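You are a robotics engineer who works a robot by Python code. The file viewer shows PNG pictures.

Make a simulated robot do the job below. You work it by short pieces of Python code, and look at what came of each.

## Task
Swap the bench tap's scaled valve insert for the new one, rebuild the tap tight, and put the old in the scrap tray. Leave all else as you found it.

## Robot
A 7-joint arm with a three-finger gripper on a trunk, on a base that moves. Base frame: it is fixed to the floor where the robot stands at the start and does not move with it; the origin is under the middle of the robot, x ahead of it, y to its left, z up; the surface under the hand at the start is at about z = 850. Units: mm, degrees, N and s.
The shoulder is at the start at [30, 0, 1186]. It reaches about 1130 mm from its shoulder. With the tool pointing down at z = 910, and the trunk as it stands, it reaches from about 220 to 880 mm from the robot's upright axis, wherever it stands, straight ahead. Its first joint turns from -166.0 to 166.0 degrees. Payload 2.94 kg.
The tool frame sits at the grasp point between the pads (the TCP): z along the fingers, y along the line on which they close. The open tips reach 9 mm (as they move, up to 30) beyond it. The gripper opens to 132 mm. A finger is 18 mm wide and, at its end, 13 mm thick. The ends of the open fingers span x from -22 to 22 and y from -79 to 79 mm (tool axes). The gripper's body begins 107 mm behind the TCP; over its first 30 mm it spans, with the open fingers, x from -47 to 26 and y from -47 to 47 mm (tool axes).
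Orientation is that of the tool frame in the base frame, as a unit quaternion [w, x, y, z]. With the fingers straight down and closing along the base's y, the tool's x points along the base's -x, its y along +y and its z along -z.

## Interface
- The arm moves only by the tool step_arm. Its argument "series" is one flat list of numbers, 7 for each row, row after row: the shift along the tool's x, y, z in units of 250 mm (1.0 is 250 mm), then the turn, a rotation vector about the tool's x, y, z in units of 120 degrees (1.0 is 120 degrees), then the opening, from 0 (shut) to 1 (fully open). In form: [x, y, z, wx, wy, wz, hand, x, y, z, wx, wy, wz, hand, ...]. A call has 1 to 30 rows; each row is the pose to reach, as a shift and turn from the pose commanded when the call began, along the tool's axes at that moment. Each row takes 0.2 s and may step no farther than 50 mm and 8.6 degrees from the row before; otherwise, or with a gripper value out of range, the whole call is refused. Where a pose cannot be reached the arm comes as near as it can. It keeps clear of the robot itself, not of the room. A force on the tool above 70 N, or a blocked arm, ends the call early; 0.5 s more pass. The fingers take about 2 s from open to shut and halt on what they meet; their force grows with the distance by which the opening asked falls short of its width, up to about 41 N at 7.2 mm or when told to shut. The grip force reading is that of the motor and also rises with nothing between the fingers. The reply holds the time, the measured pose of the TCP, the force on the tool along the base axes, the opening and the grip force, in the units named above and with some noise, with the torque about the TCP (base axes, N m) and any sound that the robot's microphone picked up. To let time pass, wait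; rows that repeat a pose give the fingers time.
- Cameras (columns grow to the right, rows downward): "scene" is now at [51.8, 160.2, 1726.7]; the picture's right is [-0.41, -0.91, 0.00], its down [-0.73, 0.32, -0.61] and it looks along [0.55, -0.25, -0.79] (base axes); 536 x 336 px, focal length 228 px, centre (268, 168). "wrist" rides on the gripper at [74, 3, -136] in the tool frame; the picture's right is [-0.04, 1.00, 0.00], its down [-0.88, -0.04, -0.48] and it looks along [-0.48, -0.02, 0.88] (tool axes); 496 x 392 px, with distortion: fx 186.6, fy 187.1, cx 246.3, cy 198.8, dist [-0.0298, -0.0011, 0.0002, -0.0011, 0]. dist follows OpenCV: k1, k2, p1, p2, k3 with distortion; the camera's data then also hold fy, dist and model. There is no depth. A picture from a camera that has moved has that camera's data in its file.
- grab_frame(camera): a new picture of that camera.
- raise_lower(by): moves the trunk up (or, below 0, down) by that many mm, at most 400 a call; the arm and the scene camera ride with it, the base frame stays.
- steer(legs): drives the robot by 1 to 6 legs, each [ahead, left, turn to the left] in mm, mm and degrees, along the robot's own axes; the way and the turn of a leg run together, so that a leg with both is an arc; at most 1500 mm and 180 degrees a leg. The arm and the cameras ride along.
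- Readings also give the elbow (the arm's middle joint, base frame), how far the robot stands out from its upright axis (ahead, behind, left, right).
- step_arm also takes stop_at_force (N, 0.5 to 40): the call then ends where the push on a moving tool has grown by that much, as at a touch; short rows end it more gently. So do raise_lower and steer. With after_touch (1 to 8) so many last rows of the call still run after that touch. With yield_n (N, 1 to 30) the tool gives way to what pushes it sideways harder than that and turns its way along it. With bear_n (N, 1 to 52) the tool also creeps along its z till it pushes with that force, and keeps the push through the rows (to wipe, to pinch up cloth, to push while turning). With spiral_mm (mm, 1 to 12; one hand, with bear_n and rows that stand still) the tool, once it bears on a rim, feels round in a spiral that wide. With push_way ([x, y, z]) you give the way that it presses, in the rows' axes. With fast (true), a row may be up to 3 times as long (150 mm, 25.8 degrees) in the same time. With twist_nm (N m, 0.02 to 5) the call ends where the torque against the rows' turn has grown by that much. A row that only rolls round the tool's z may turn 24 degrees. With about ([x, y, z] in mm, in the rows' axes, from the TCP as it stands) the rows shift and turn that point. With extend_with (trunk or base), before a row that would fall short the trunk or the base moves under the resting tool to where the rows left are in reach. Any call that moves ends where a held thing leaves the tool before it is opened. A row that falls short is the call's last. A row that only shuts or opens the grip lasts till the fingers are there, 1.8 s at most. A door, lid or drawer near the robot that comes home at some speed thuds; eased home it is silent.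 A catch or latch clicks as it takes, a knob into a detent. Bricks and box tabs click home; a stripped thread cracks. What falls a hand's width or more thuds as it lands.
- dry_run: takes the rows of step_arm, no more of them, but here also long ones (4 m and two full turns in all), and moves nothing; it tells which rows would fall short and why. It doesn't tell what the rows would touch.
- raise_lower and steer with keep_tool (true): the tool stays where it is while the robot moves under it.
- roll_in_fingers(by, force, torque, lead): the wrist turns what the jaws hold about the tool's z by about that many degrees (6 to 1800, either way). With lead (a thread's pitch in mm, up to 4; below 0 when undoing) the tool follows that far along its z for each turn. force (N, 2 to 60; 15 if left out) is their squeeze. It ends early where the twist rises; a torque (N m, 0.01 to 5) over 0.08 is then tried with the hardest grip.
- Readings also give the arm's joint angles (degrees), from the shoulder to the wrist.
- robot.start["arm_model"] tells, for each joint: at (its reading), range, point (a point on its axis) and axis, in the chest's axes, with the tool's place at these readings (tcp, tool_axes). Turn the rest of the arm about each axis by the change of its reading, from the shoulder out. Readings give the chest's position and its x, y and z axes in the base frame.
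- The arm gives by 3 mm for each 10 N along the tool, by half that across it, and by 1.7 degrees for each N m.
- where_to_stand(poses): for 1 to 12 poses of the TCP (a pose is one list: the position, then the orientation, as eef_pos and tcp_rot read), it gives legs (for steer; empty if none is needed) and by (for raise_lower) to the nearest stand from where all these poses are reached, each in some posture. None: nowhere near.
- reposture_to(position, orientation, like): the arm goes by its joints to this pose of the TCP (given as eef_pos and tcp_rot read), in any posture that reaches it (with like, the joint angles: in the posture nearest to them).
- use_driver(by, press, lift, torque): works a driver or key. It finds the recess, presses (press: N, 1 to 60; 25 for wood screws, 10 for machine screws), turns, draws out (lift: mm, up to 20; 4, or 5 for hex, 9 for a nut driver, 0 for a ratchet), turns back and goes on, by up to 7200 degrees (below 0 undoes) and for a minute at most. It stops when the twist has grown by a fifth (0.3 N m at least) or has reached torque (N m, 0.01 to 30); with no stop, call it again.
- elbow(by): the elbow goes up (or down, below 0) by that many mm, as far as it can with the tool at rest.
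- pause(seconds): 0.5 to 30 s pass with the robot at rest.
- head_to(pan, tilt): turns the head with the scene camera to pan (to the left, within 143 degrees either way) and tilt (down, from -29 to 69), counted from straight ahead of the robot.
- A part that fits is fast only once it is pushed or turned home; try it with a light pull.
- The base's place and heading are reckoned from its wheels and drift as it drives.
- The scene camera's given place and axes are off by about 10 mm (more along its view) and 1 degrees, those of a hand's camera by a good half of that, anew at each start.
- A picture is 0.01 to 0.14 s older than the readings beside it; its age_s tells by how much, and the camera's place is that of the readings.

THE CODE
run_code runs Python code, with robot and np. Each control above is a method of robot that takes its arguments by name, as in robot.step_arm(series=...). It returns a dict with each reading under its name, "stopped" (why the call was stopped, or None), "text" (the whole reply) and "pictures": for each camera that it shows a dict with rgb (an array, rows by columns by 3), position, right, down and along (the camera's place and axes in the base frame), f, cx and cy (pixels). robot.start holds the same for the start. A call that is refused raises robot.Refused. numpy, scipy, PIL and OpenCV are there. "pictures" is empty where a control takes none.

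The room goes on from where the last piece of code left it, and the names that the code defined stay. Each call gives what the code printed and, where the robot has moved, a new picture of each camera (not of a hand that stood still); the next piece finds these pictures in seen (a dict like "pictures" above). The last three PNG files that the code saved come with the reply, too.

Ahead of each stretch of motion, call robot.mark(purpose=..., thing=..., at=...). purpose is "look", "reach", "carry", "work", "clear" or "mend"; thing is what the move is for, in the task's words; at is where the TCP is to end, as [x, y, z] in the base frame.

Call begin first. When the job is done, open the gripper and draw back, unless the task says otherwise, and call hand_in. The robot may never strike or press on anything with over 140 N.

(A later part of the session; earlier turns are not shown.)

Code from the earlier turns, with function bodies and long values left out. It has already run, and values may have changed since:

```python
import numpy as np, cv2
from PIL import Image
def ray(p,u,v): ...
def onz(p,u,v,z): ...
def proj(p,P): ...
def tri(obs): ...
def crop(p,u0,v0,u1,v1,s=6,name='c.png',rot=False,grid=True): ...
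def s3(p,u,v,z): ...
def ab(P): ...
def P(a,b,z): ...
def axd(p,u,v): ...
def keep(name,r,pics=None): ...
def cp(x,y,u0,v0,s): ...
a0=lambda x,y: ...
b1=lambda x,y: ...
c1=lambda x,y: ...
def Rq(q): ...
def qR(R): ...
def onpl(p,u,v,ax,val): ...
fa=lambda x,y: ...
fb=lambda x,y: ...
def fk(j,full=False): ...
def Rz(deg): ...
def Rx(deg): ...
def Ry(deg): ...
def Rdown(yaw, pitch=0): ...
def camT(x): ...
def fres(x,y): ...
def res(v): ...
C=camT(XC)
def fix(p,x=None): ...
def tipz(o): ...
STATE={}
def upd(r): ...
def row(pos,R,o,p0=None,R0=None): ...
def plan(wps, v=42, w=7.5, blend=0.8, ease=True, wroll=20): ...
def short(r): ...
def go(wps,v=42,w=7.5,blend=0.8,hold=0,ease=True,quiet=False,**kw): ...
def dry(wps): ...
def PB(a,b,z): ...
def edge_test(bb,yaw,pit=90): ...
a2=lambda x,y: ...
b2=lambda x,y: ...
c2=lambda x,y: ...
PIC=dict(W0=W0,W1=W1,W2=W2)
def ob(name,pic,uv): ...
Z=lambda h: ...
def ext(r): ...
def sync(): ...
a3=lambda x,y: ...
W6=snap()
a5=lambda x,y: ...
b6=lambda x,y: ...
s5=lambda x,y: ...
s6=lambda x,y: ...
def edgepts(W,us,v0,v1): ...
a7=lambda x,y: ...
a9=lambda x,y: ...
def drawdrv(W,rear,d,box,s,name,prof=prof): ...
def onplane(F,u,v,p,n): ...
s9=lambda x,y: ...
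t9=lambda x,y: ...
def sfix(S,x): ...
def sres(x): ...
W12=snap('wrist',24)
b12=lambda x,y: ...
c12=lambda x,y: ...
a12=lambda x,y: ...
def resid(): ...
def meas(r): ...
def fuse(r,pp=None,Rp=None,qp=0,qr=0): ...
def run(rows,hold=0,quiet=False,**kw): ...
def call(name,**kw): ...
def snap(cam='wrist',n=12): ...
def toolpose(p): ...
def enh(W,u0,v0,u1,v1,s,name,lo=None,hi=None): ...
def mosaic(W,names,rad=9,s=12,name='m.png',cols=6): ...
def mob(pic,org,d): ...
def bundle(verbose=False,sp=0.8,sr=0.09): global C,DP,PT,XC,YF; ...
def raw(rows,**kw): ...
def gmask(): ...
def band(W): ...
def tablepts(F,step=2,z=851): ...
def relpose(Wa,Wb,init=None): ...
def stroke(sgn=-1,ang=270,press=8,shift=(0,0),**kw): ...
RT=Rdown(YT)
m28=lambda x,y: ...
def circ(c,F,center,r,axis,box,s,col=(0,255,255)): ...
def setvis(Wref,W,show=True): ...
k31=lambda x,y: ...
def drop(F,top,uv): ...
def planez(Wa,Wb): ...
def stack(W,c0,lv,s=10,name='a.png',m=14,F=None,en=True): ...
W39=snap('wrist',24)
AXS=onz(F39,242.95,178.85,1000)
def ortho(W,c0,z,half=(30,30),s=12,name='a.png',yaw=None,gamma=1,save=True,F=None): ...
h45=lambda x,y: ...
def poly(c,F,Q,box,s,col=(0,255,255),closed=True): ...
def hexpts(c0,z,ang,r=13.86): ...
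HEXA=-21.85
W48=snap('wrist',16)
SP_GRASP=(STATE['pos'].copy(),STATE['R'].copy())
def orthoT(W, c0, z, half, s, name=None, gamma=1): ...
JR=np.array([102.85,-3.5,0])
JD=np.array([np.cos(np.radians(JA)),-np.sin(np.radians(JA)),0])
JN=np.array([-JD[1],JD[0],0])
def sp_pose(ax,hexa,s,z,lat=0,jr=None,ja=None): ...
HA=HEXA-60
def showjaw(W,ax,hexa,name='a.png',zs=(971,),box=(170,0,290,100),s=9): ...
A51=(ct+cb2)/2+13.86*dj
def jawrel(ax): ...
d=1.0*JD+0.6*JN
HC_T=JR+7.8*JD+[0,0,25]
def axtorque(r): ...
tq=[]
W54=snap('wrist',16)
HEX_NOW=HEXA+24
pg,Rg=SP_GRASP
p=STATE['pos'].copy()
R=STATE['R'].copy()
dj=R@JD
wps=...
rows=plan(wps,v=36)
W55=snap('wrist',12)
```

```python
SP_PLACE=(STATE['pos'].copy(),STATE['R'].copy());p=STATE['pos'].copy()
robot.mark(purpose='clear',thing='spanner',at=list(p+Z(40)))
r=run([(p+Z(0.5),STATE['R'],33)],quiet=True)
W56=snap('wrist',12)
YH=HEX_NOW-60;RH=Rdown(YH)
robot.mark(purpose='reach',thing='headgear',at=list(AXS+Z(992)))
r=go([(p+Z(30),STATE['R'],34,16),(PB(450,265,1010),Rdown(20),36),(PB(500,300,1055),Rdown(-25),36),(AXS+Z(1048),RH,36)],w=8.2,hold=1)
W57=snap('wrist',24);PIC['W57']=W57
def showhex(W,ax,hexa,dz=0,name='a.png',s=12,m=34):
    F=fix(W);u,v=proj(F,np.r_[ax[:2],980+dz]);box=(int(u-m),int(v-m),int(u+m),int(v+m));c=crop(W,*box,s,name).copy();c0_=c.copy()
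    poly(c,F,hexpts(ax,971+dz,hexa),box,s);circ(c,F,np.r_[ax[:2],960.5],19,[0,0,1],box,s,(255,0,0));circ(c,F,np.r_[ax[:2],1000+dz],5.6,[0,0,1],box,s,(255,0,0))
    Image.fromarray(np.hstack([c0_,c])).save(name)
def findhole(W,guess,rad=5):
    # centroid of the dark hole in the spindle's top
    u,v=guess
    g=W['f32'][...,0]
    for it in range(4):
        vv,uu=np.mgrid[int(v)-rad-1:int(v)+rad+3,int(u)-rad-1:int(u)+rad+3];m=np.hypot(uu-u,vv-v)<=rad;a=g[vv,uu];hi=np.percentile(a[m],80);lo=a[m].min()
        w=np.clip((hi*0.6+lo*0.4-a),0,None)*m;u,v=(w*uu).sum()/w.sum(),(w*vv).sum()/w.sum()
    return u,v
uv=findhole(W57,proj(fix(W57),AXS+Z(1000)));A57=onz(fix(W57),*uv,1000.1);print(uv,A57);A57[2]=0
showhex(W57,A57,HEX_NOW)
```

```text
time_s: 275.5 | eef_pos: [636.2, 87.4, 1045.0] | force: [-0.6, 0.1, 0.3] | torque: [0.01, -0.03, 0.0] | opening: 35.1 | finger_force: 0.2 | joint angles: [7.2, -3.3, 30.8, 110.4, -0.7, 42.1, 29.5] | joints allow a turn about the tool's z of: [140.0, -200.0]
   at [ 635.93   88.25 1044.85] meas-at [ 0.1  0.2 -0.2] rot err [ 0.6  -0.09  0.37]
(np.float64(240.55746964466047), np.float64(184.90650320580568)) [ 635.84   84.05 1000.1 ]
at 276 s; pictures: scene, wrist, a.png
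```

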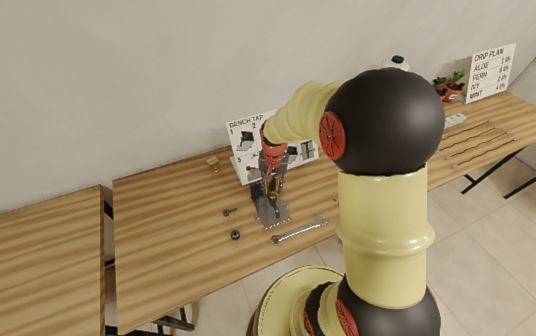

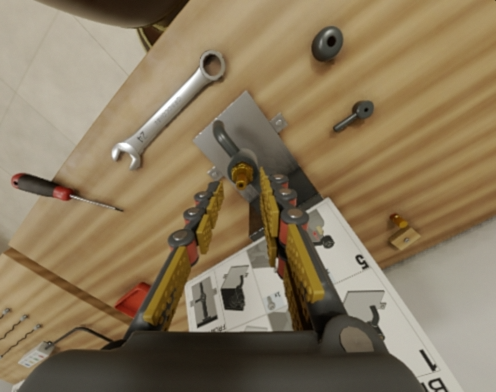

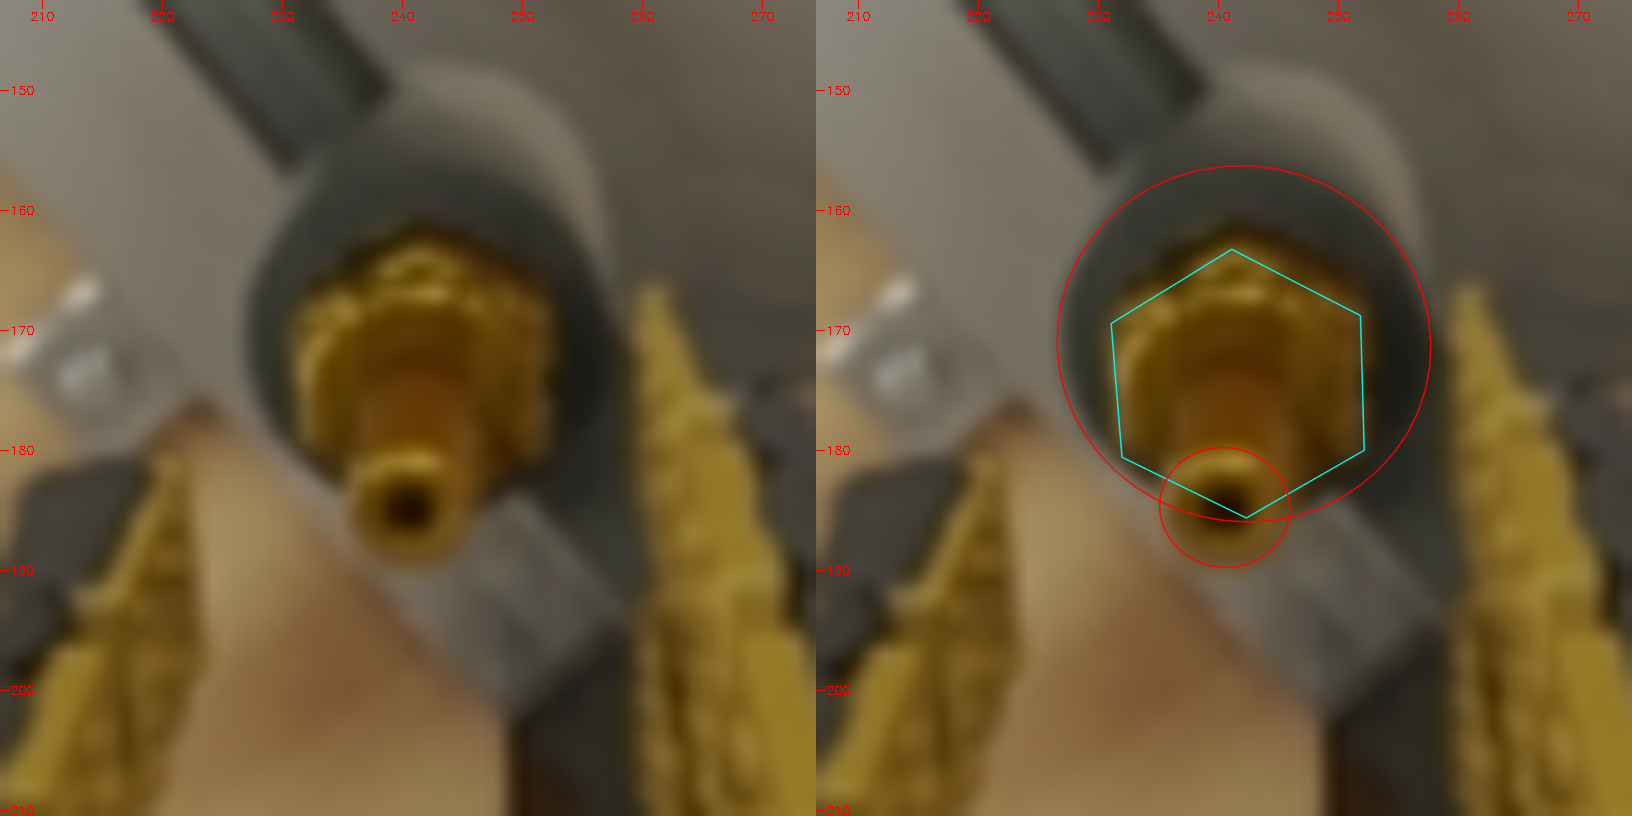

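```python
YH=HEX_NOW-61.5;RH=Rdown(YH);pH=A57+Z(993)
r=go([(pH+Z(20),RH,35),(pH,RH,34,9)],v=16)
W58=snap('wrist',8);setvis(W57,W58);print(STATE['pos']-pH)
r=run([(pH,RH,30),(pH,RH,0)],hold=2)
W59=snap('wrist',8);setvis(W57,W59);HG_GRASP=(STATE['pos'].copy(),STATE['R'].copy())
robot.mark(purpose='work',thing='headgear',at=list(pH+Z(8)))
def roll(ang,o,step=22.5,**kw):
    n=int(np.ceil(abs(ang)/step));return raw([[0,0,0,0,0,ang*k/n,o] for k in range(1,n+1)],**kw)
r=roll(-180,0,twist_nm=0.8)
W60=snap('wrist',12);crop(W60,200,150,285,235,10,'a.png')
```

```text
time_s: 277.4 | eef_pos: [635.8, 82.6, 993.9] | force: [0.5, 0.0, 0.1] | torque: [0.02, 0.0, 0.0] | opening: 33.6 | finger_force: 0.1 | joint angles: [8.0, 0.1, 34.3, 110.0, 0.0, 34.9, 29.4] | joints allow a turn about the tool's z of: [140.0, -200.0]
   at [635.84  83.74 993.26] meas-at [ 0.  -0.2  0.2] rot err [-0.04 -0.24 -0.  ]
   vis [636.32  84.2  993.65] n 15978 res 0.03
[0.49 0.15 0.65]
time_s: 278.7 | eef_pos: [635.3, 82.8, 993.4] | force: [1.1, 0.1, 1.1] | mean force: [0.61, 0.06, 1.47] | torque: [-0.01, 0.02, 0.04] | opening: 23.8 | finger_force: 40.8 | joint angles: [8.0, 0.4, 34.2, 109.8, 0.1, 35.4, 29.2] | joints allow a turn about the tool's z of: [140.0, -200.0]
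   at [635.71  84.04 993.01] meas-at [-0.6 -0.   0. ] rot err [ 0.01  0.02 -0.  ]
   vis [636.24  83.99 993.37] n 16011 res 0.0303
time_s: 280.8 | eef_pos: [633.6, 86.6, 993.6] | force: [-3.1, 10.7, 6.3] | torque: [0.16, 0.11, 0.07] | opening: 23.8 | finger_force: 41.3 | joint angles: [8.1, 0.6, 34.3, 109.5, 0.6, 36.3, -151.6] | joints allow a turn about the tool's z of: [320.0, -20.0]
   at [633.7  88.1 993.2] yaw 120.9 lean [-0.39  0.58]
at 281 s; pictures: scene, wrist, a.png
```

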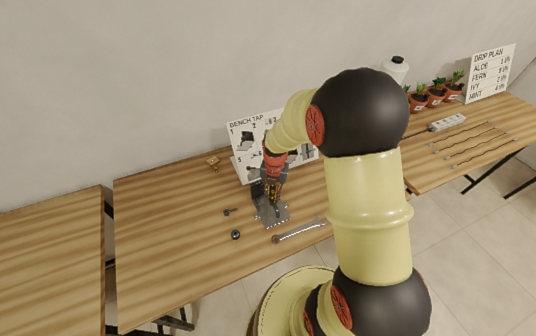

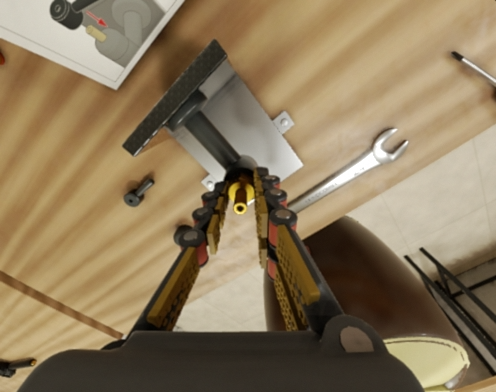

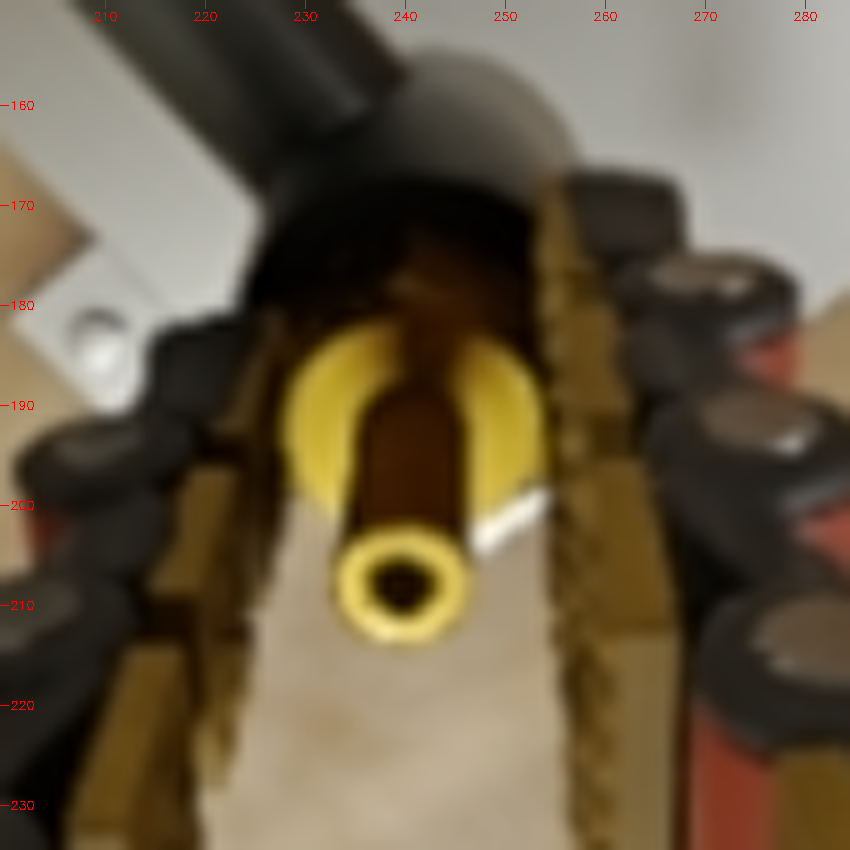

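```python
def pulltest(o=0,d=5,f=6):
    z0=STATE['pos'][2];r=raw([[0,0,-d*k/4,0,0,0,o] for k in range(1,5)],stop_at_force=f);return r['stopped'] is None
d=STATE['R'].T@np.array([-0.3,1.1,0])
r=raw([[d[0],d[1],-1.6,0,0,0,0]],)
r=raw([[0,0,0,0,0,0,34]])
r=roll(300,34)
r=raw([[0,0,0,0,0,0,0]]*2)
r=roll(-300,0,twist_nm=0.8)
W61=snap('wrist',12);crop(W61,200,150,285,235,10,'a.png');x=relpose(W60,W61);print(x[0]-toolpose(W60)[0])
```

```text
time_s: 281.2 | eef_pos: [633.6, 86.6, 993.6] | force: [-1.3, 6.8, 0.3] | torque: [0.14, 0.04, -0.01] | opening: 23.8 | finger_force: 40.9 | joint angles: [8.1, 0.4, 34.3, 109.6, 0.6, 36.2, -151.8] | joints allow a turn about the tool's z of: [320.0, -20.0]
   at [633.8  88.4 993.3] yaw 121.2 lean [-0.35  0.57]
time_s: 282.5 | eef_pos: [633.7, 86.2, 993.8] | force: [-1.0, 0.6, 0.6] | mean force: [0.46, 0.16, -0.42] | torque: [-0.02, 0.0, -0.01] | opening: 34.5 | finger_force: 0.3 | joint angles: [7.9, 0.3, 34.3, 109.7, 0.4, 36.3, -151.7] | joints allow a turn about the tool's z of: [320.0, -20.0]
   at [634.   86.8 993. ] yaw 121.4 lean [-0.5  0.6]
time_s: 285.7 | eef_pos: [636.1, 83.0, 994.3] | force: [0.5, 0.1, 1.2] | torque: [0.01, -0.03, -0.02] | opening: 33.9 | finger_force: 0.0 | joint angles: [8.0, 0.2, 34.5, 109.4, 0.4, 36.0, 149.1] | joints allow a turn about the tool's z of: [20.0, -320.0]
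   at [635.5  85.2 994.1] yaw -179.4 lean [-0.34  0.4 ]
time_s: 287.1 | eef_pos: [636.0, 84.8, 993.3] | force: [-0.2, 3.1, 0.6] | mean force: [0.16, 1.27, -0.25] | torque: [0.08, -0.02, -0.01] | opening: 24.0 | finger_force: 40.4 | joint angles: [8.0, 0.3, 34.5, 109.4, 0.4, 36.0, 148.9] | joints allow a turn about the tool's z of: [20.0, -320.0]
   at [636.1  86.1 993.2] yaw -179.3 lean [-0.27  0.45]
time_s: 290.9 | eef_pos: [634.7, 84.1, 995.4] | force: [2.1, 0.4, 5.1] | torque: [-0.13, 0.22, 0.0] | opening: 24.0 | finger_force: 40.7 | joint angles: [7.9, -0.2, 35.0, 109.3, -0.2, 36.0, -150.6] | joints allow a turn about the tool's z of: [320.0, -20.0]
   at [635.4  85.6 995.1] yaw 120.8 lean [-0.25  0.01]
[ 1.59 -2.55  1.25]
at 291 s; pictures: scene, wrist, a.png
```

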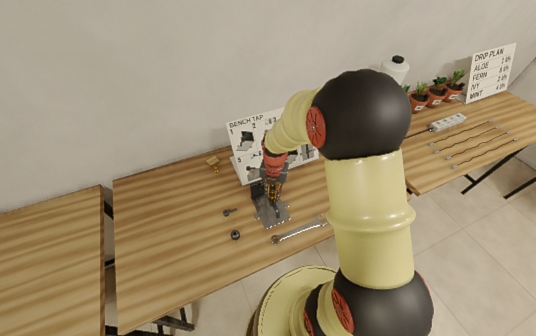

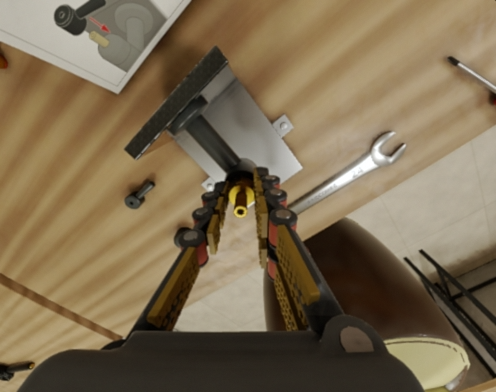

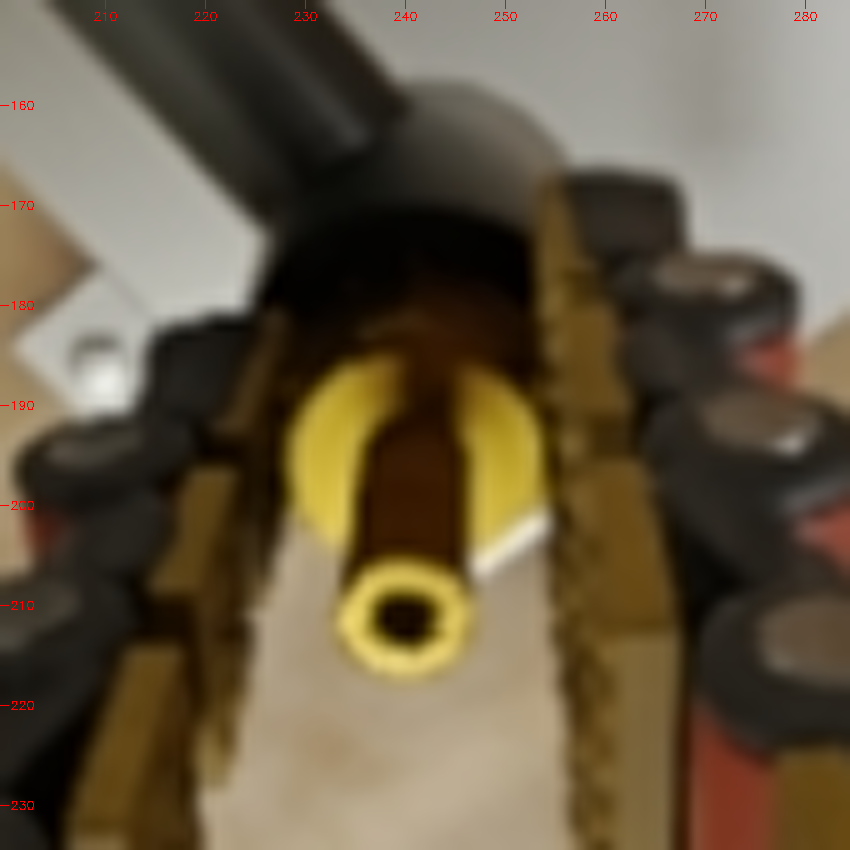

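```python
turned=24+180+300
for i in range(5):
    r=raw([[0,0,-k,0,0,0,0] for k in (1.5,3,4.5,6,7.5)],stop_at_force=11)
    if not r['stopped']: print('FREE after',turned);break
    r=raw([[0,0,0,0,0,0,34]]);r=roll(300,34);r=raw([[0,0,0,0,0,0,0]]);r=roll(-300,0,twist_nm=0.8);turned+=300
    if r['stopped'] or np.hypot(*r['force'][:2])>12: break
W62=snap('wrist',12);crop(W62,200,150,285,235,10,'a.png');x=relpose(W60,W62);print(x[0]-toolpose(W60)[0],turned)
```

```text
time_s: 292.4 | eef_pos: [634.7, 84.1, 995.4] | force: [1.2, 0.2, -3.6] | torque: [-0.02, -0.01, 0.0] | opening: 24.0 | finger_force: 40.7 | joint angles: [7.9, -0.3, 35.0, 109.4, -0.2, 36.0, -150.5] | joints allow a turn about the tool's z of: [320.0, -20.0] | stopped in row 5: the force on the tool changed by as much as was asked; the commanded pose now lies on the row's line, as far along as the tool got
   at [635.4  85.6 995.1] yaw 120.8 lean [-0.25  0.01]
time_s: 293.3 | eef_pos: [634.6, 83.6, 995.8] | force: [-0.5, 0.5, -0.6] | mean force: [0.32, 0.04, -1.22] | torque: [-0.04, 0.04, 0.01] | opening: 34.5 | finger_force: 0.4 | joint angles: [7.9, -0.2, 34.9, 109.3, -0.3, 36.1, -150.5] | joints allow a turn about the tool's z of: [320.0, -20.0]
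   at [635.3  85.2 995.5] yaw 120.8 lean [-0.34  0.04]
time_s: 296.5 | eef_pos: [634.2, 85.1, 995.4] | force: [-0.4, -0.6, 0.4] | torque: [0.0, -0.01, 0.04] | opening: 34.5 | finger_force: 0.1 | joint angles: [8.1, -0.3, 34.9, 109.3, 0.1, 36.2, 149.2] | joints allow a turn about the tool's z of: [20.0, -320.0]
   at [634.8  85.1 995. ] yaw -179.4 lean [-0.29  0.27]
time_s: 297.4 | eef_pos: [633.0, 84.8, 995.2] | force: [-0.5, 2.3, -0.6] | mean force: [-0.06, 1.35, 0.07] | torque: [0.03, -0.01, -0.04] | opening: 24.0 | finger_force: 34.1 | joint angles: [8.0, -0.2, 34.9, 109.3, 0.2, 36.2, 149.1] | joints allow a turn about the tool's z of: [20.0, -320.0]
   at [632.9  85.7 994.9] yaw -179.3 lean [-0.37  0.38]
time_s: 300.8 | eef_pos: [634.1, 86.4, 995.0] | force: [-1.5, 5.6, 1.8] | torque: [-0.04, -0.06, -0.01] | opening: 24.0 | finger_force: 41.2 | joint angles: [7.9, -0.4, 35.1, 109.3, 0.1, 36.2, -151.0] | joints allow a turn about the tool's z of: [320.0, -20.0]
   at [634.1  86.6 994.8] yaw 120.9 lean [-0.15  0.13]
time_s: 302.2 | eef_pos: [634.1, 86.4, 995.0] | force: [0.9, 4.3, 0.3] | torque: [-0.08, -0.08, 0.02] | opening: 24.0 | finger_force: 40.6 | joint angles: [7.9, -0.6, 35.1, 109.4, 0.2, 36.1, -151.6] | joints allow a turn about the tool's z of: [320.0, -20.0] | stopped in row 5: the force on the tool changed by as much as was asked; the commanded pose now lies on the row's line, as far along as the tool got
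   at [634.2  86.5 995.5] yaw 121.4 lean [-0.15  0.21]
time_s: 304.0 | eef_pos: [634.0, 86.3, 995.3] | force: [0.1, 0.1, -0.4] | mean force: [-0.7, 0.79, 0.52] | torque: [-0.05, -0.05, 0.0] | opening: 34.6 | finger_force: 0.1 | joint angles: [7.8, -0.6, 35.1, 109.4, 0.0, 36.2, -151.6] | joints allow a turn about the tool's z of: [320.0, -20.0]
   at [634.9  87.1 995.4] yaw 121.8 lean [-0.16  0.15]
time_s: 307.3 | eef_pos: [633.5, 83.5, 995.9] | force: [0.7, -0.1, 0.5] | torque: [0.05, 0.01, -0.03] | opening: 34.6 | finger_force: 0.1 | joint angles: [8.0, -0.3, 34.9, 109.2, 0.0, 36.5, 149.2] | joints allow a turn about the tool's z of: [20.0, -320.0]
   at [634.2  84.9 995.9] yaw -179.1 lean [-0.47  0.29]
time_s: 308.4 | eef_pos: [633.7, 84.6, 994.3] | force: [-0.1, -0.1, 0.2] | mean force: [0.24, 0.4, 0.03] | torque: [0.01, 0.04, -0.04] | opening: 23.9 | finger_force: 40.6 | joint angles: [7.8, -0.2, 34.9, 109.2, 0.0, 36.5, 149.3] | joints allow a turn about the tool's z of: [20.0, -320.0]
   at [634.   86.5 994.5] yaw -179.2 lean [-0.5   0.27]
time_s: 311.9 | eef_pos: [634.6, 85.3, 997.0] | force: [0.7, 3.9, 0.8] | torque: [0.08, -0.04, 0.0] | opening: 23.9 | finger_force: 40.4 | joint angles: [8.0, -0.6, 35.2, 109.3, 0.2, 36.2, -151.2] | joints allow a turn about the tool's z of: [320.0, -20.0]
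   at [634.5  86.2 996.9] yaw 121.0 lean [-0.12  0.19]
time_s: 313.4 | eef_pos: [634.6, 85.3, 997.0] | force: [-0.9, 1.3, -2.6] | torque: [0.02, 0.01, 0.02] | opening: 23.9 | finger_force: 41.4 | joint angles: [7.9, -0.6, 35.1, 109.3, 0.1, 36.2, -151.0] | joints allow a turn about the tool's z of: [320.0, -20.0] | stopped in row 5: the force on the tool changed by as much as was asked; the commanded pose now lies on the row's line, as far along as the tool got
   at [634.5  86.2 996.9] yaw 120.9 lean [-0.13  0.18]
time_s: 314.4 | eef_pos: [634.7, 83.1, 998.0] | force: [0.5, -0.2, -0.5] | mean force: [-0.55, 1.5, -1.5] | torque: [0.01, 0.02, 0.01] | opening: 34.5 | finger_force: 0.1 | joint angles: [8.1, -0.6, 35.1, 109.2, 0.1, 36.4, -151.0] | joints allow a turn about the tool's z of: [320.0, -20.0]
   at [634.7  84.4 997.8] yaw 120.9 lean [-0.19  0.16]
time_s: 317.7 | eef_pos: [634.3, 83.4, 998.3] | force: [-0.8, -0.4, -1.2] | torque: [-0.01, 0.04, -0.03] | opening: 34.5 | finger_force: 0.0 | joint angles: [8.1, -0.6, 35.0, 109.3, 0.3, 36.5, 149.2] | joints allow a turn about the tool's z of: [20.0, -320.0]
   at [633.9  84.3 998.6] yaw -179.6 lean [-0.15  0.37]
time_s: 318.8 | eef_pos: [633.6, 86.3, 996.7] | force: [0.0, 2.0, -0.4] | mean force: [-0.07, 1.39, -0.01] | torque: [0.06, -0.04, 0.01] | opening: 23.9 | finger_force: 40.8 | joint angles: [8.1, -0.5, 35.0, 109.3, 0.4, 36.5, 148.6] | joints allow a turn about the tool's z of: [20.0, -320.0]
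   at [633.9  86.9 996.9] yaw -179.1 lean [-0.34  0.41]
time_s: 322.3 | eef_pos: [634.4, 85.8, 998.7] | force: [0.0, 5.0, 1.4] | torque: [-0.02, -0.1, 0.02] | opening: 23.9 | finger_force: 41.0 | joint angles: [8.0, -0.8, 35.2, 109.2, 0.3, 36.5, -151.4] | joints allow a turn about the tool's z of: [320.0, -20.0]
   at [634.4  86.2 998.6] yaw 121.1 lean [-0.19  0.22]
time_s: 323.8 | eef_pos: [634.4, 85.8, 998.7] | force: [2.0, 2.3, -1.6] | torque: [-0.04, -0.03, 0.0] | opening: 23.9 | finger_force: 41.0 | joint angles: [8.0, -1.0, 35.2, 109.3, 0.2, 36.5, -151.7] | joints allow a turn about the tool's z of: [320.0, -20.0] | stopped in row 5: the force on the tool changed by as much as was asked; the commanded pose now lies on the row's line, as far along as the tool got
   at [634.5  86.2 998.8] yaw 121.5 lean [-0.18  0.25]
time_s: 324.7 | eef_pos: [635.2, 83.6, 998.7] | force: [0.7, -0.2, -0.2] | mean force: [0.59, 1.74, -0.5] | torque: [0.0, -0.04, 0.01] | opening: 34.1 | finger_force: 0.0 | joint angles: [8.1, -0.8, 35.1, 109.1, 0.1, 36.7, -151.3] | joints allow a turn about the tool's z of: [320.0, -20.0]
   at [635.6  84.6 998.7] yaw 121.0 lean [-0.2   0.21]
time_s: 327.9 | eef_pos: [635.2, 83.4, 996.7] | force: [-0.4, -0.5, 0.4] | torque: [-0.02, -0.04, 0.02] | opening: 34.4 | finger_force: 0.1 | joint angles: [8.1, -0.5, 35.0, 109.1, 0.3, 36.5, 148.9] | joints allow a turn about the tool's z of: [20.0, -320.0]
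   at [635.5  84.3 996.4] yaw -179.2 lean [-0.24  0.32]
time_s: 328.8 | eef_pos: [634.5, 85.5, 997.4] | force: [0.4, 3.2, 0.0] | mean force: [0.18, 1.77, -0.02] | torque: [0.03, -0.01, -0.02] | opening: 24.0 | finger_force: 33.3 | joint angles: [8.1, -0.4, 35.0, 109.1, 0.4, 36.6, 148.9] | joints allow a turn about the tool's z of: [20.0, -320.0]
   at [634.4  86.  996.8] yaw -179.2 lean [-0.34  0.32]
time_s: 332.0 | eef_pos: [634.7, 85.3, 998.1] | force: [0.4, 3.0, 0.3] | torque: [0.09, -0.02, 0.02] | opening: 24.0 | finger_force: 40.6 | joint angles: [8.1, -0.7, 35.3, 109.1, 0.4, 36.5, -151.5] | joints allow a turn about the tool's z of: [320.0, -20.0]
   at [635.   86.  997.5] yaw 121.0 lean [-0.06  0.24]
time_s: 333.4 | eef_pos: [634.4, 84.2, 1005.8] | force: [0.8, 0.2, 0.2] | torque: [0.02, -0.01, 0.02] | opening: 24.0 | finger_force: 41.1 | joint angles: [8.0, -1.3, 34.8, 109.2, 0.0, 37.4, -150.8] | joints allow a turn about the tool's z of: [320.0, -20.0]
   at [ 635.    85.4 1005.4] yaw 120.8 lean [-0.1   0.23]
FREE after 1704
[ 1.13 -2.84 11.55] 1704
at 333 s; pictures: scene, wrist, a.png
```

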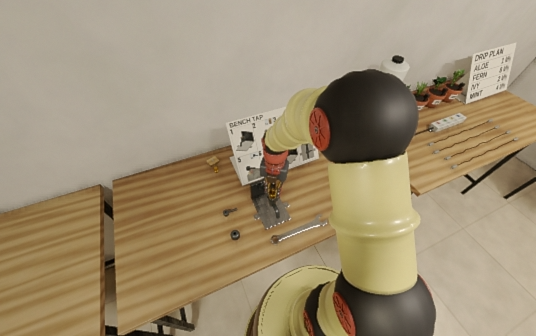

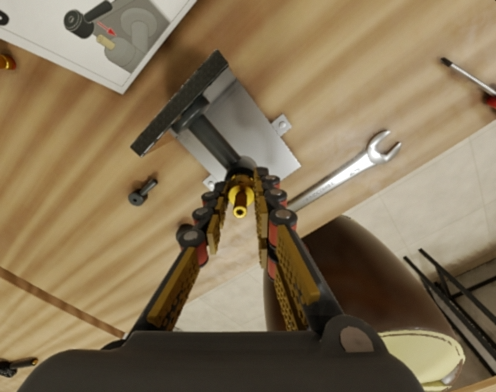

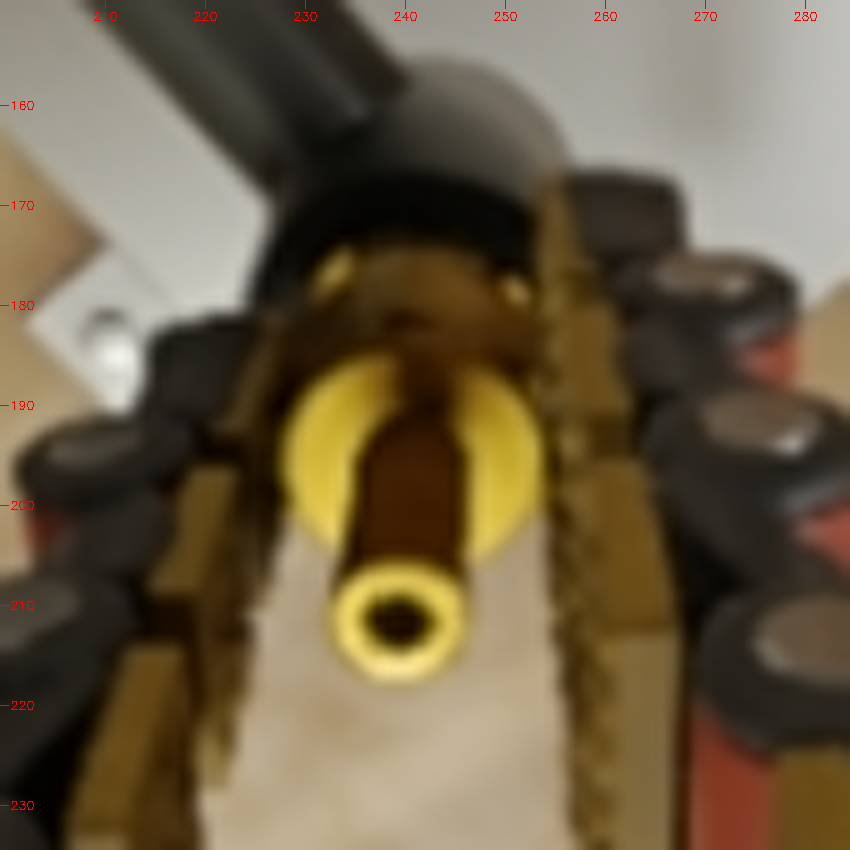

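```python
HG_FREE=(STATE['pos'].copy(),STATE['R'].copy())
HSP=PB(435,470,0);YHG=70;RHG=Rdown(YHG)
robot.mark(purpose='carry',thing='headgear',at=list(HSP+Z(890)))
p=STATE['pos'].copy();R=STATE['R'].copy()
r=go([(p+Z(34),R,0)],v=6,ease=False,blend=0,stop_at_force=8)
W63=snap('wrist',12);enh(W63,200,130,285,235,10,'a.png');
```

```text
time_s: 335.3 | eef_pos: [633.9, 83.8, 1038.9] | force: [-0.2, 0.0, -0.5] | torque: [0.02, -0.02, -0.01] | opening: 24.0 | finger_force: 40.7 | joint angles: [8.1, -3.6, 32.6, 109.4, 0.0, 41.7, -150.9] | joints allow a turn about the tool's z of: [320.0, -20.0]
   at [ 634.6    84.92 1039.03] meas-at [-0.3 -0.3 -0.3] rot err [-0.02  0.02 -0.02]
at 335 s; pictures: scene, wrist, a.png
```

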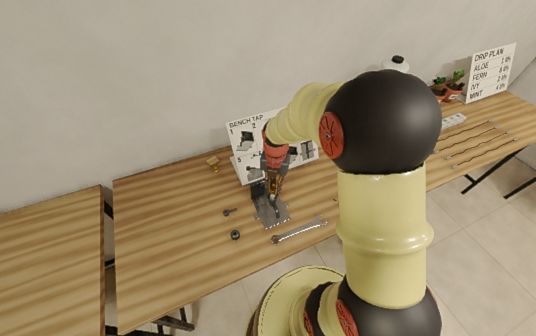

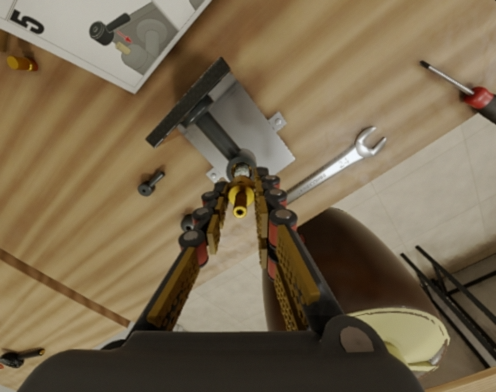

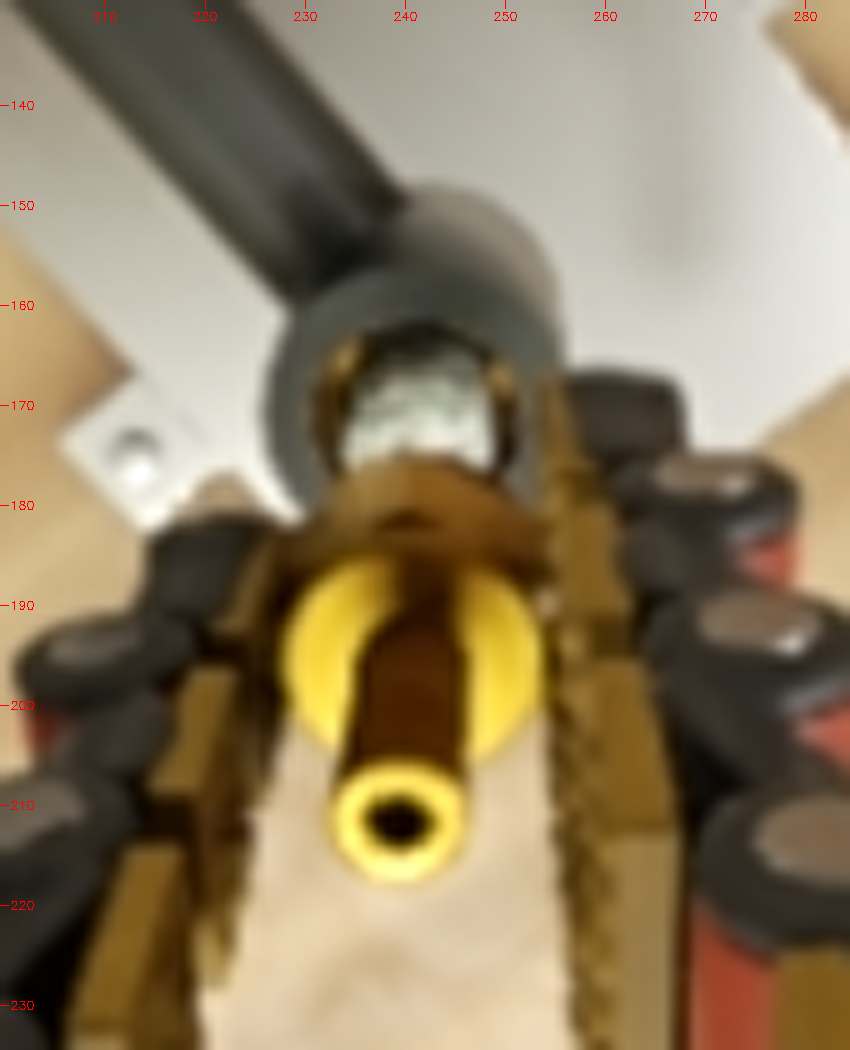

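```python
print(onpl(C,241.3,175.3,0,8.5))
r=go([(PB(510,410,1038),Rdown(105)),(PB(445,468,980),Rdown(82)),(HSP+Z(925),RHG),(HSP+Z(903),RHG,0,14)],w=8)
r=go([(HSP+Z(880),RHG)],v=2,ease=False,blend=0,stop_at_force=2.5)
W64=snap('wrist',12);enh(W64,200,130,285,235,10,'a.png');
```

```text
[ 8.5  -0.36 40.87]
time_s: 337.8 | eef_pos: [583.2, 261.6, 904.2] | force: [0.0, 0.0, -0.1] | torque: [0.0, -0.01, -0.01] | opening: 24.0 | finger_force: 40.8 | joint angles: [-14.7, -4.3, 46.0, 120.3, 0.3, 18.1, -77.5] | joints allow a turn about the tool's z of: [250.0, -90.0]
   at [583.32 262.06 903.4 ] meas-at [-0.1 -0.1  0. ] rot err [-0.18  0.01  0.23]
time_s: 340.1 | eef_pos: [584.2, 263.0, 888.9] | force: [0.9, -0.5, -0.9] | torque: [0.04, 0.01, 0.02] | opening: 24.0 | finger_force: 40.3 | joint angles: [-15.0, -2.7, 47.5, 119.3, -0.8, 15.8, -76.6] | joints allow a turn about the tool's z of: [250.0, -90.0] | stopped in row 9: the force on the tool changed by as much as was asked; the commanded pose now lies on the row's line, as far along as the tool got
   at [583.94 262.82 888.23] meas-at [0.1 0.4 0. ] rot err [ 0.03  0.13 -0.18]
at 340 s; pictures: scene, wrist, a.png
```

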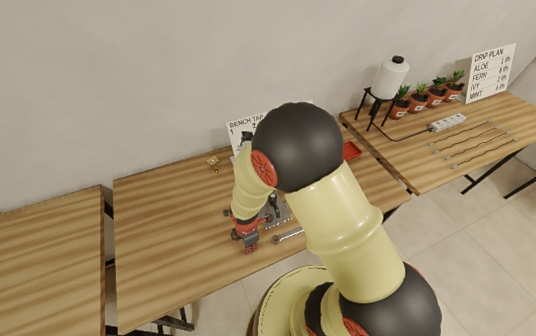

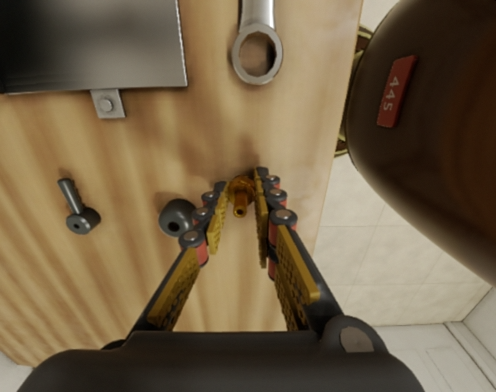

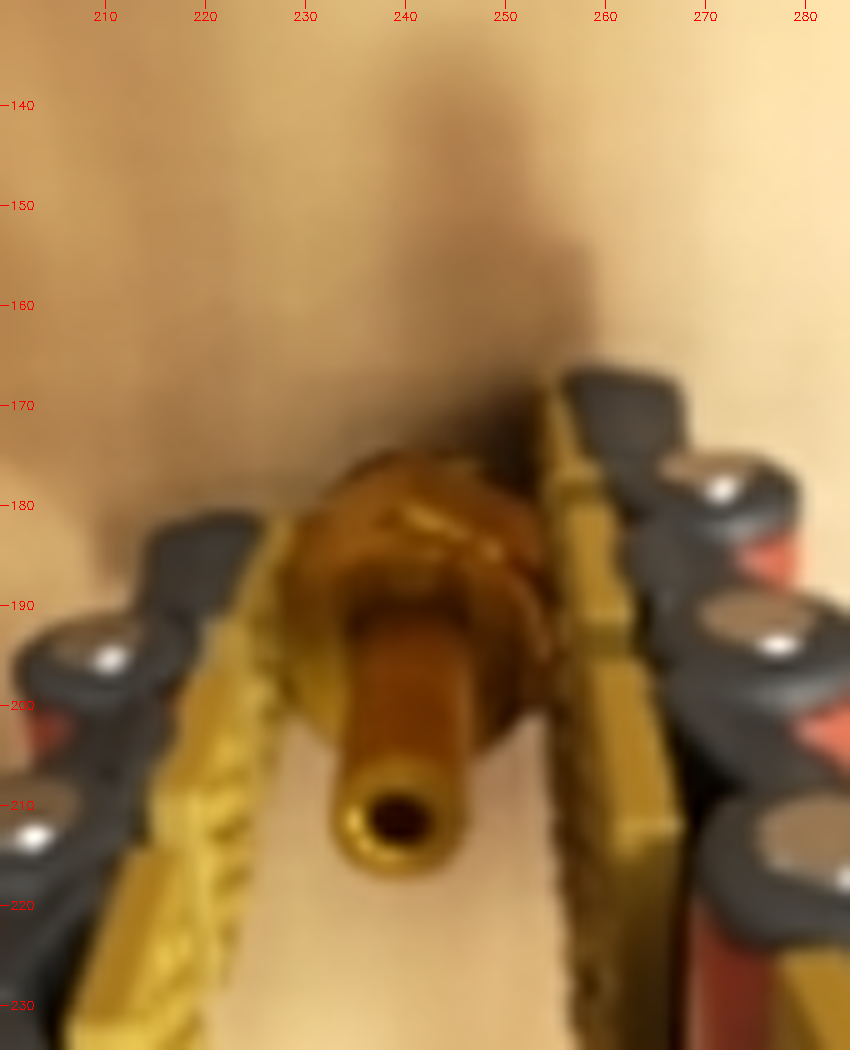

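```python
HG_PLACE=(STATE['pos'].copy(),STATE['R'].copy());p=STATE['pos'].copy()
robot.mark(purpose='clear',thing='headgear',at=list(p+Z(50)))
r=run([(p,STATE['R'],34)],quiet=True)
W65=snap('wrist',12)
robot.mark(purpose='reach',thing='old valve insert',at=list(AXS+Z(992)))
r=go([(p+Z(46),RHG,34,16),(PB(460,440,1000),Rdown(40),32),(PB(520,365,1028),Rdown(5),30),(AXS+Z(1020),RT,30)],w=8.2,hold=1)
W66=snap('wrist',24);PIC['W66']=W66;setvis(W39,W66);box=(210,145,275,210);c=enh(W66,*box,12,'a.png').copy();c0_=c.copy();F=fix(W66)
circ(c,F,AXS+Z(960.5),19,[0,0,1],box,12,(255,0,0));circ(c,F,AXS+Z(970),8.7,[0,0,1],box,12);Image.fromarray(np.hstack([c0_,c])).save('a.png')
```

```text
time_s: 344.8 | eef_pos: [633.7, 84.8, 1020.2] | force: [0.4, -0.3, 0.5] | torque: [-0.03, -0.05, 0.01] | opening: 30.2 | finger_force: 0.2 | joint angles: [8.2, -2.5, 33.6, 109.8, 0.6, 38.8, -9.5] | joints allow a turn about the tool's z of: [180.0, -160.0]
   at [ 634.68   84.84 1020.19] meas-at [-0. -0.  0.] rot err [-0.27 -0.21  0.  ]
   vis [ 633.24   84.82 1020.2 ] n 21897 res 0.039
at 345 s; pictures: scene, wrist, a.png
```

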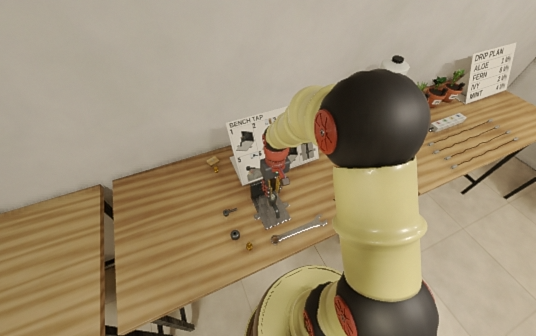

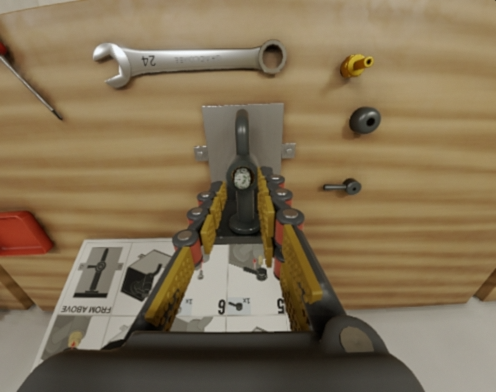

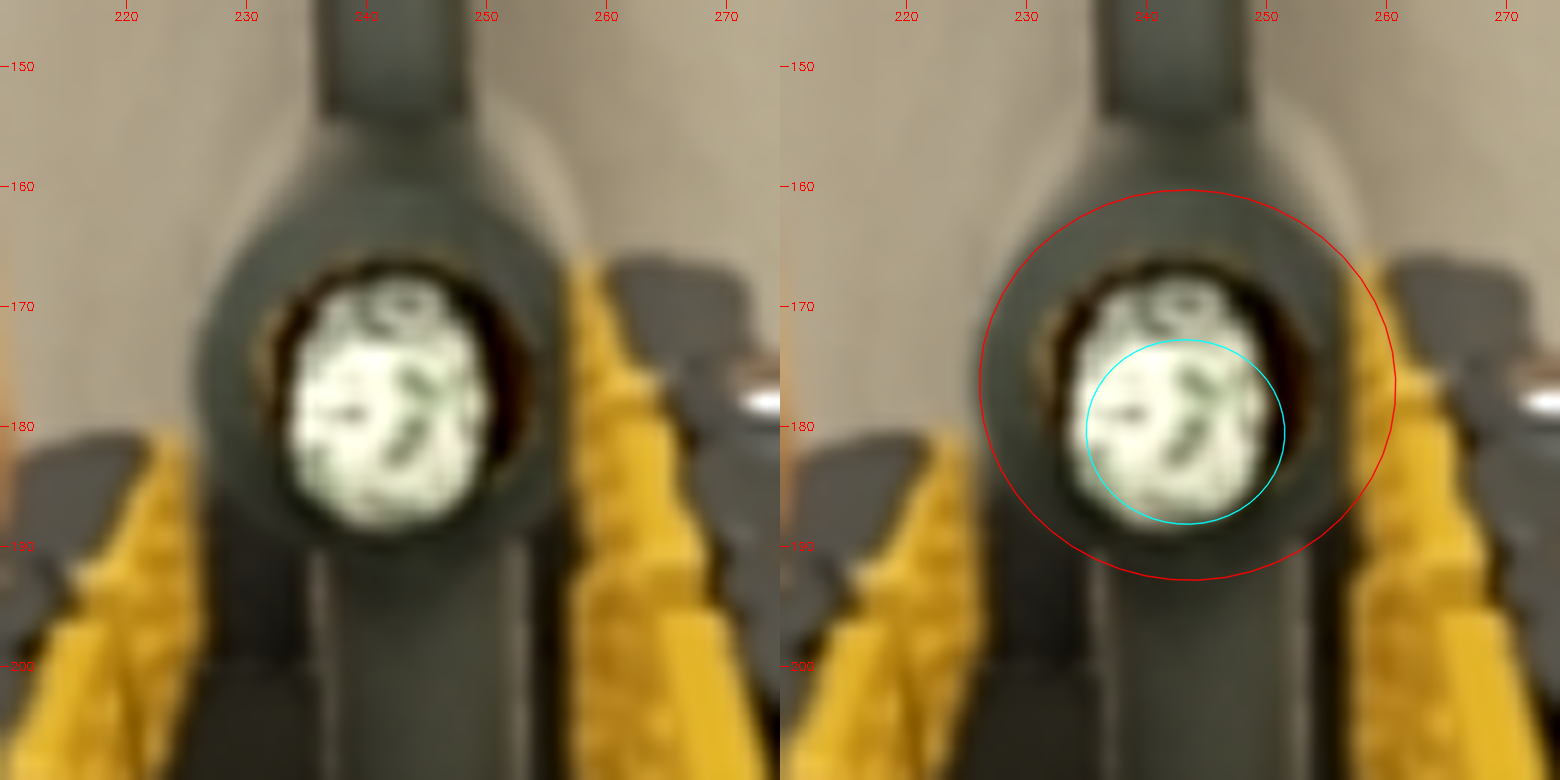

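```python
F66=fix(W66);A66=onz(F66,241.75,180.5,970.5);b66=onz(F66,242.2,176.4,960.5);print(A66,b66)
A66=(A66+b66)/2;A66[2]=0
pI=A66+Z(991.6)-RT@np.array([0,0.6,0])
r=go([(pI+Z(10),RT,28),(pI,RT,27,6)],v=12)
W67=snap('wrist',8);setvis(W66,W67);print(STATE['pos']-pI)
r=run([(pI,RT,23),(pI,RT,0)],hold=2)
W68=snap('wrist',12);setvis(W66,W68);OLD_GRASP=(STATE['pos'].copy(),STATE['R'].copy());enh(W68,210,155,275,220,12,'b.png')
robot.mark(purpose='work',thing='old valve insert',at=list(pI+Z(32)))
r=go([(STATE['pos']+Z(32),None,0)],v=4,ease=False,blend=0,stop_at_force=25)
W69=snap('wrist',12);setvis(W66,W69);enh(W69,210,145,275,210,12,'a.png');
```

```text
[633.91  84.13 970.5 ] [633.39  84.58 960.5 ]
time_s: 345.9 | eef_pos: [634.7, 84.1, 991.7] | force: [-0.6, 0.8, 0.1] | torque: [-0.03, 0.02, 0.05] | opening: 27.2 | finger_force: 0.1 | joint angles: [8.1, -0.1, 35.4, 109.2, -0.1, 35.6, -8.8] | joints allow a turn about the tool's z of: [180.0, -160.0]
   at [633.76  83.65 991.66] meas-at [ 0.8 -0.3  0.1] rot err [ 0.08  0.08 -0.01]
   vis [632.8   83.56 991.94] n 22596 res 0.0233
[-0.63 -0.23  0.34]
time_s: 347.4 | eef_pos: [634.9, 82.9, 990.9] | force: [0.0, 0.0, 0.6] | mean force: [0.66, 0.54, -0.06] | torque: [0.04, -0.01, 0.01] | opening: 16.3 | finger_force: 41.0 | joint angles: [8.0, 0.0, 35.4, 109.0, -0.1, 35.6, -8.7] | joints allow a turn about the tool's z of: [180.0, -160.0]
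   at [633.71  83.72 991.47] meas-at [ 1.4 -0.4 -0.6] rot err [0.07 0.06 0.  ]
   vis [634.03  83.78 990.87] n 22583 res 0.0242
time_s: 349.5 | eef_pos: [634.9, 81.7, 1023.3] | force: [0.9, 0.4, -0.2] | torque: [0.01, 0.01, 0.01] | opening: 16.3 | finger_force: 41.1 | joint angles: [8.0, -2.3, 33.3, 109.4, -0.1, 39.6, -8.7] | joints allow a turn about the tool's z of: [180.0, -160.0]
   at [ 634.22   83.41 1022.89] meas-at [ 0.4 -0.8  0. ] rot err [ 0.    0.05 -0.01]
   vis [ 633.81   83.27 1023.1 ] n 26037 res 0.0116
at 349 s; pictures: scene, wrist, b.png, a.png
```

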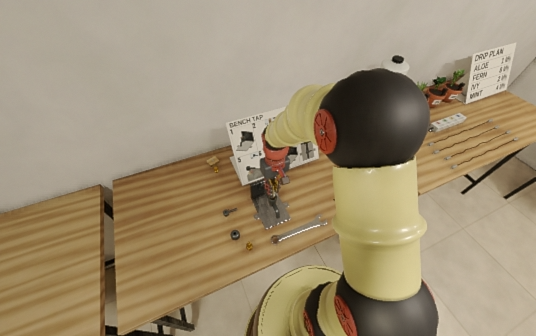

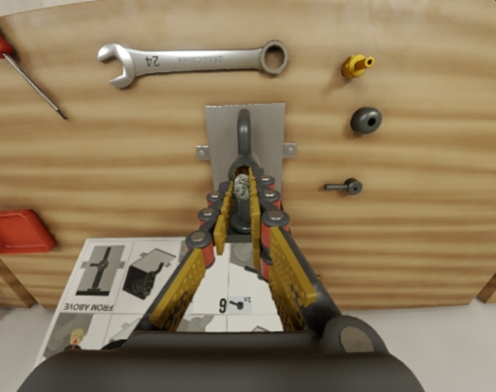

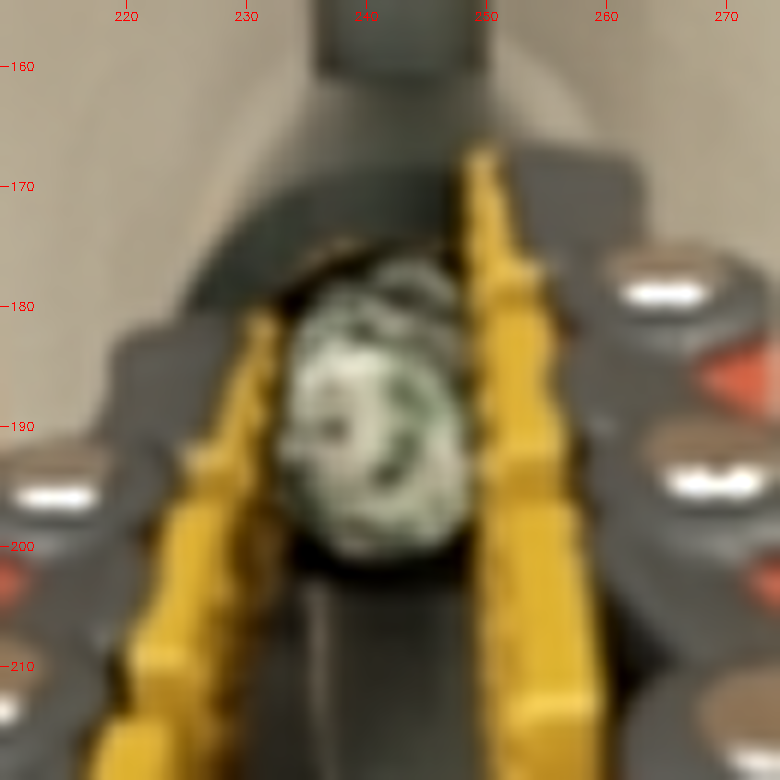

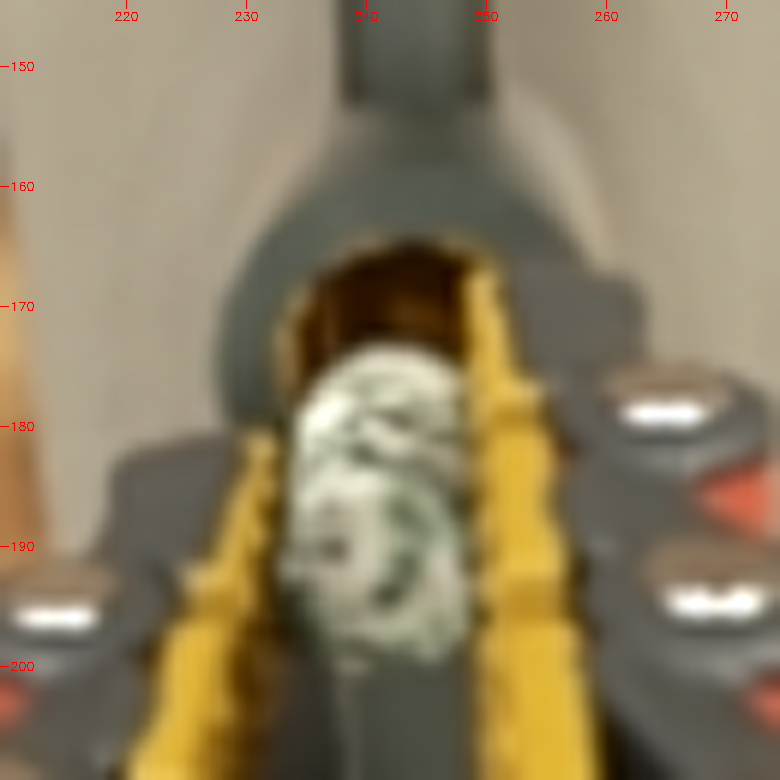

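```python
im1=ortho(W12,PB(690,-170,0),870,(110,120),3,save=False);im2=ortho(W6,PB(690,-170,0),870,(110,120),3,save=False)
Image.fromarray(np.hstack([im1,im2])).save('a.png')
crop(seen['scene'],310,120,400,185,10,'b.png')
```

```text
at 349 s; pictures: a.png, b.png
```

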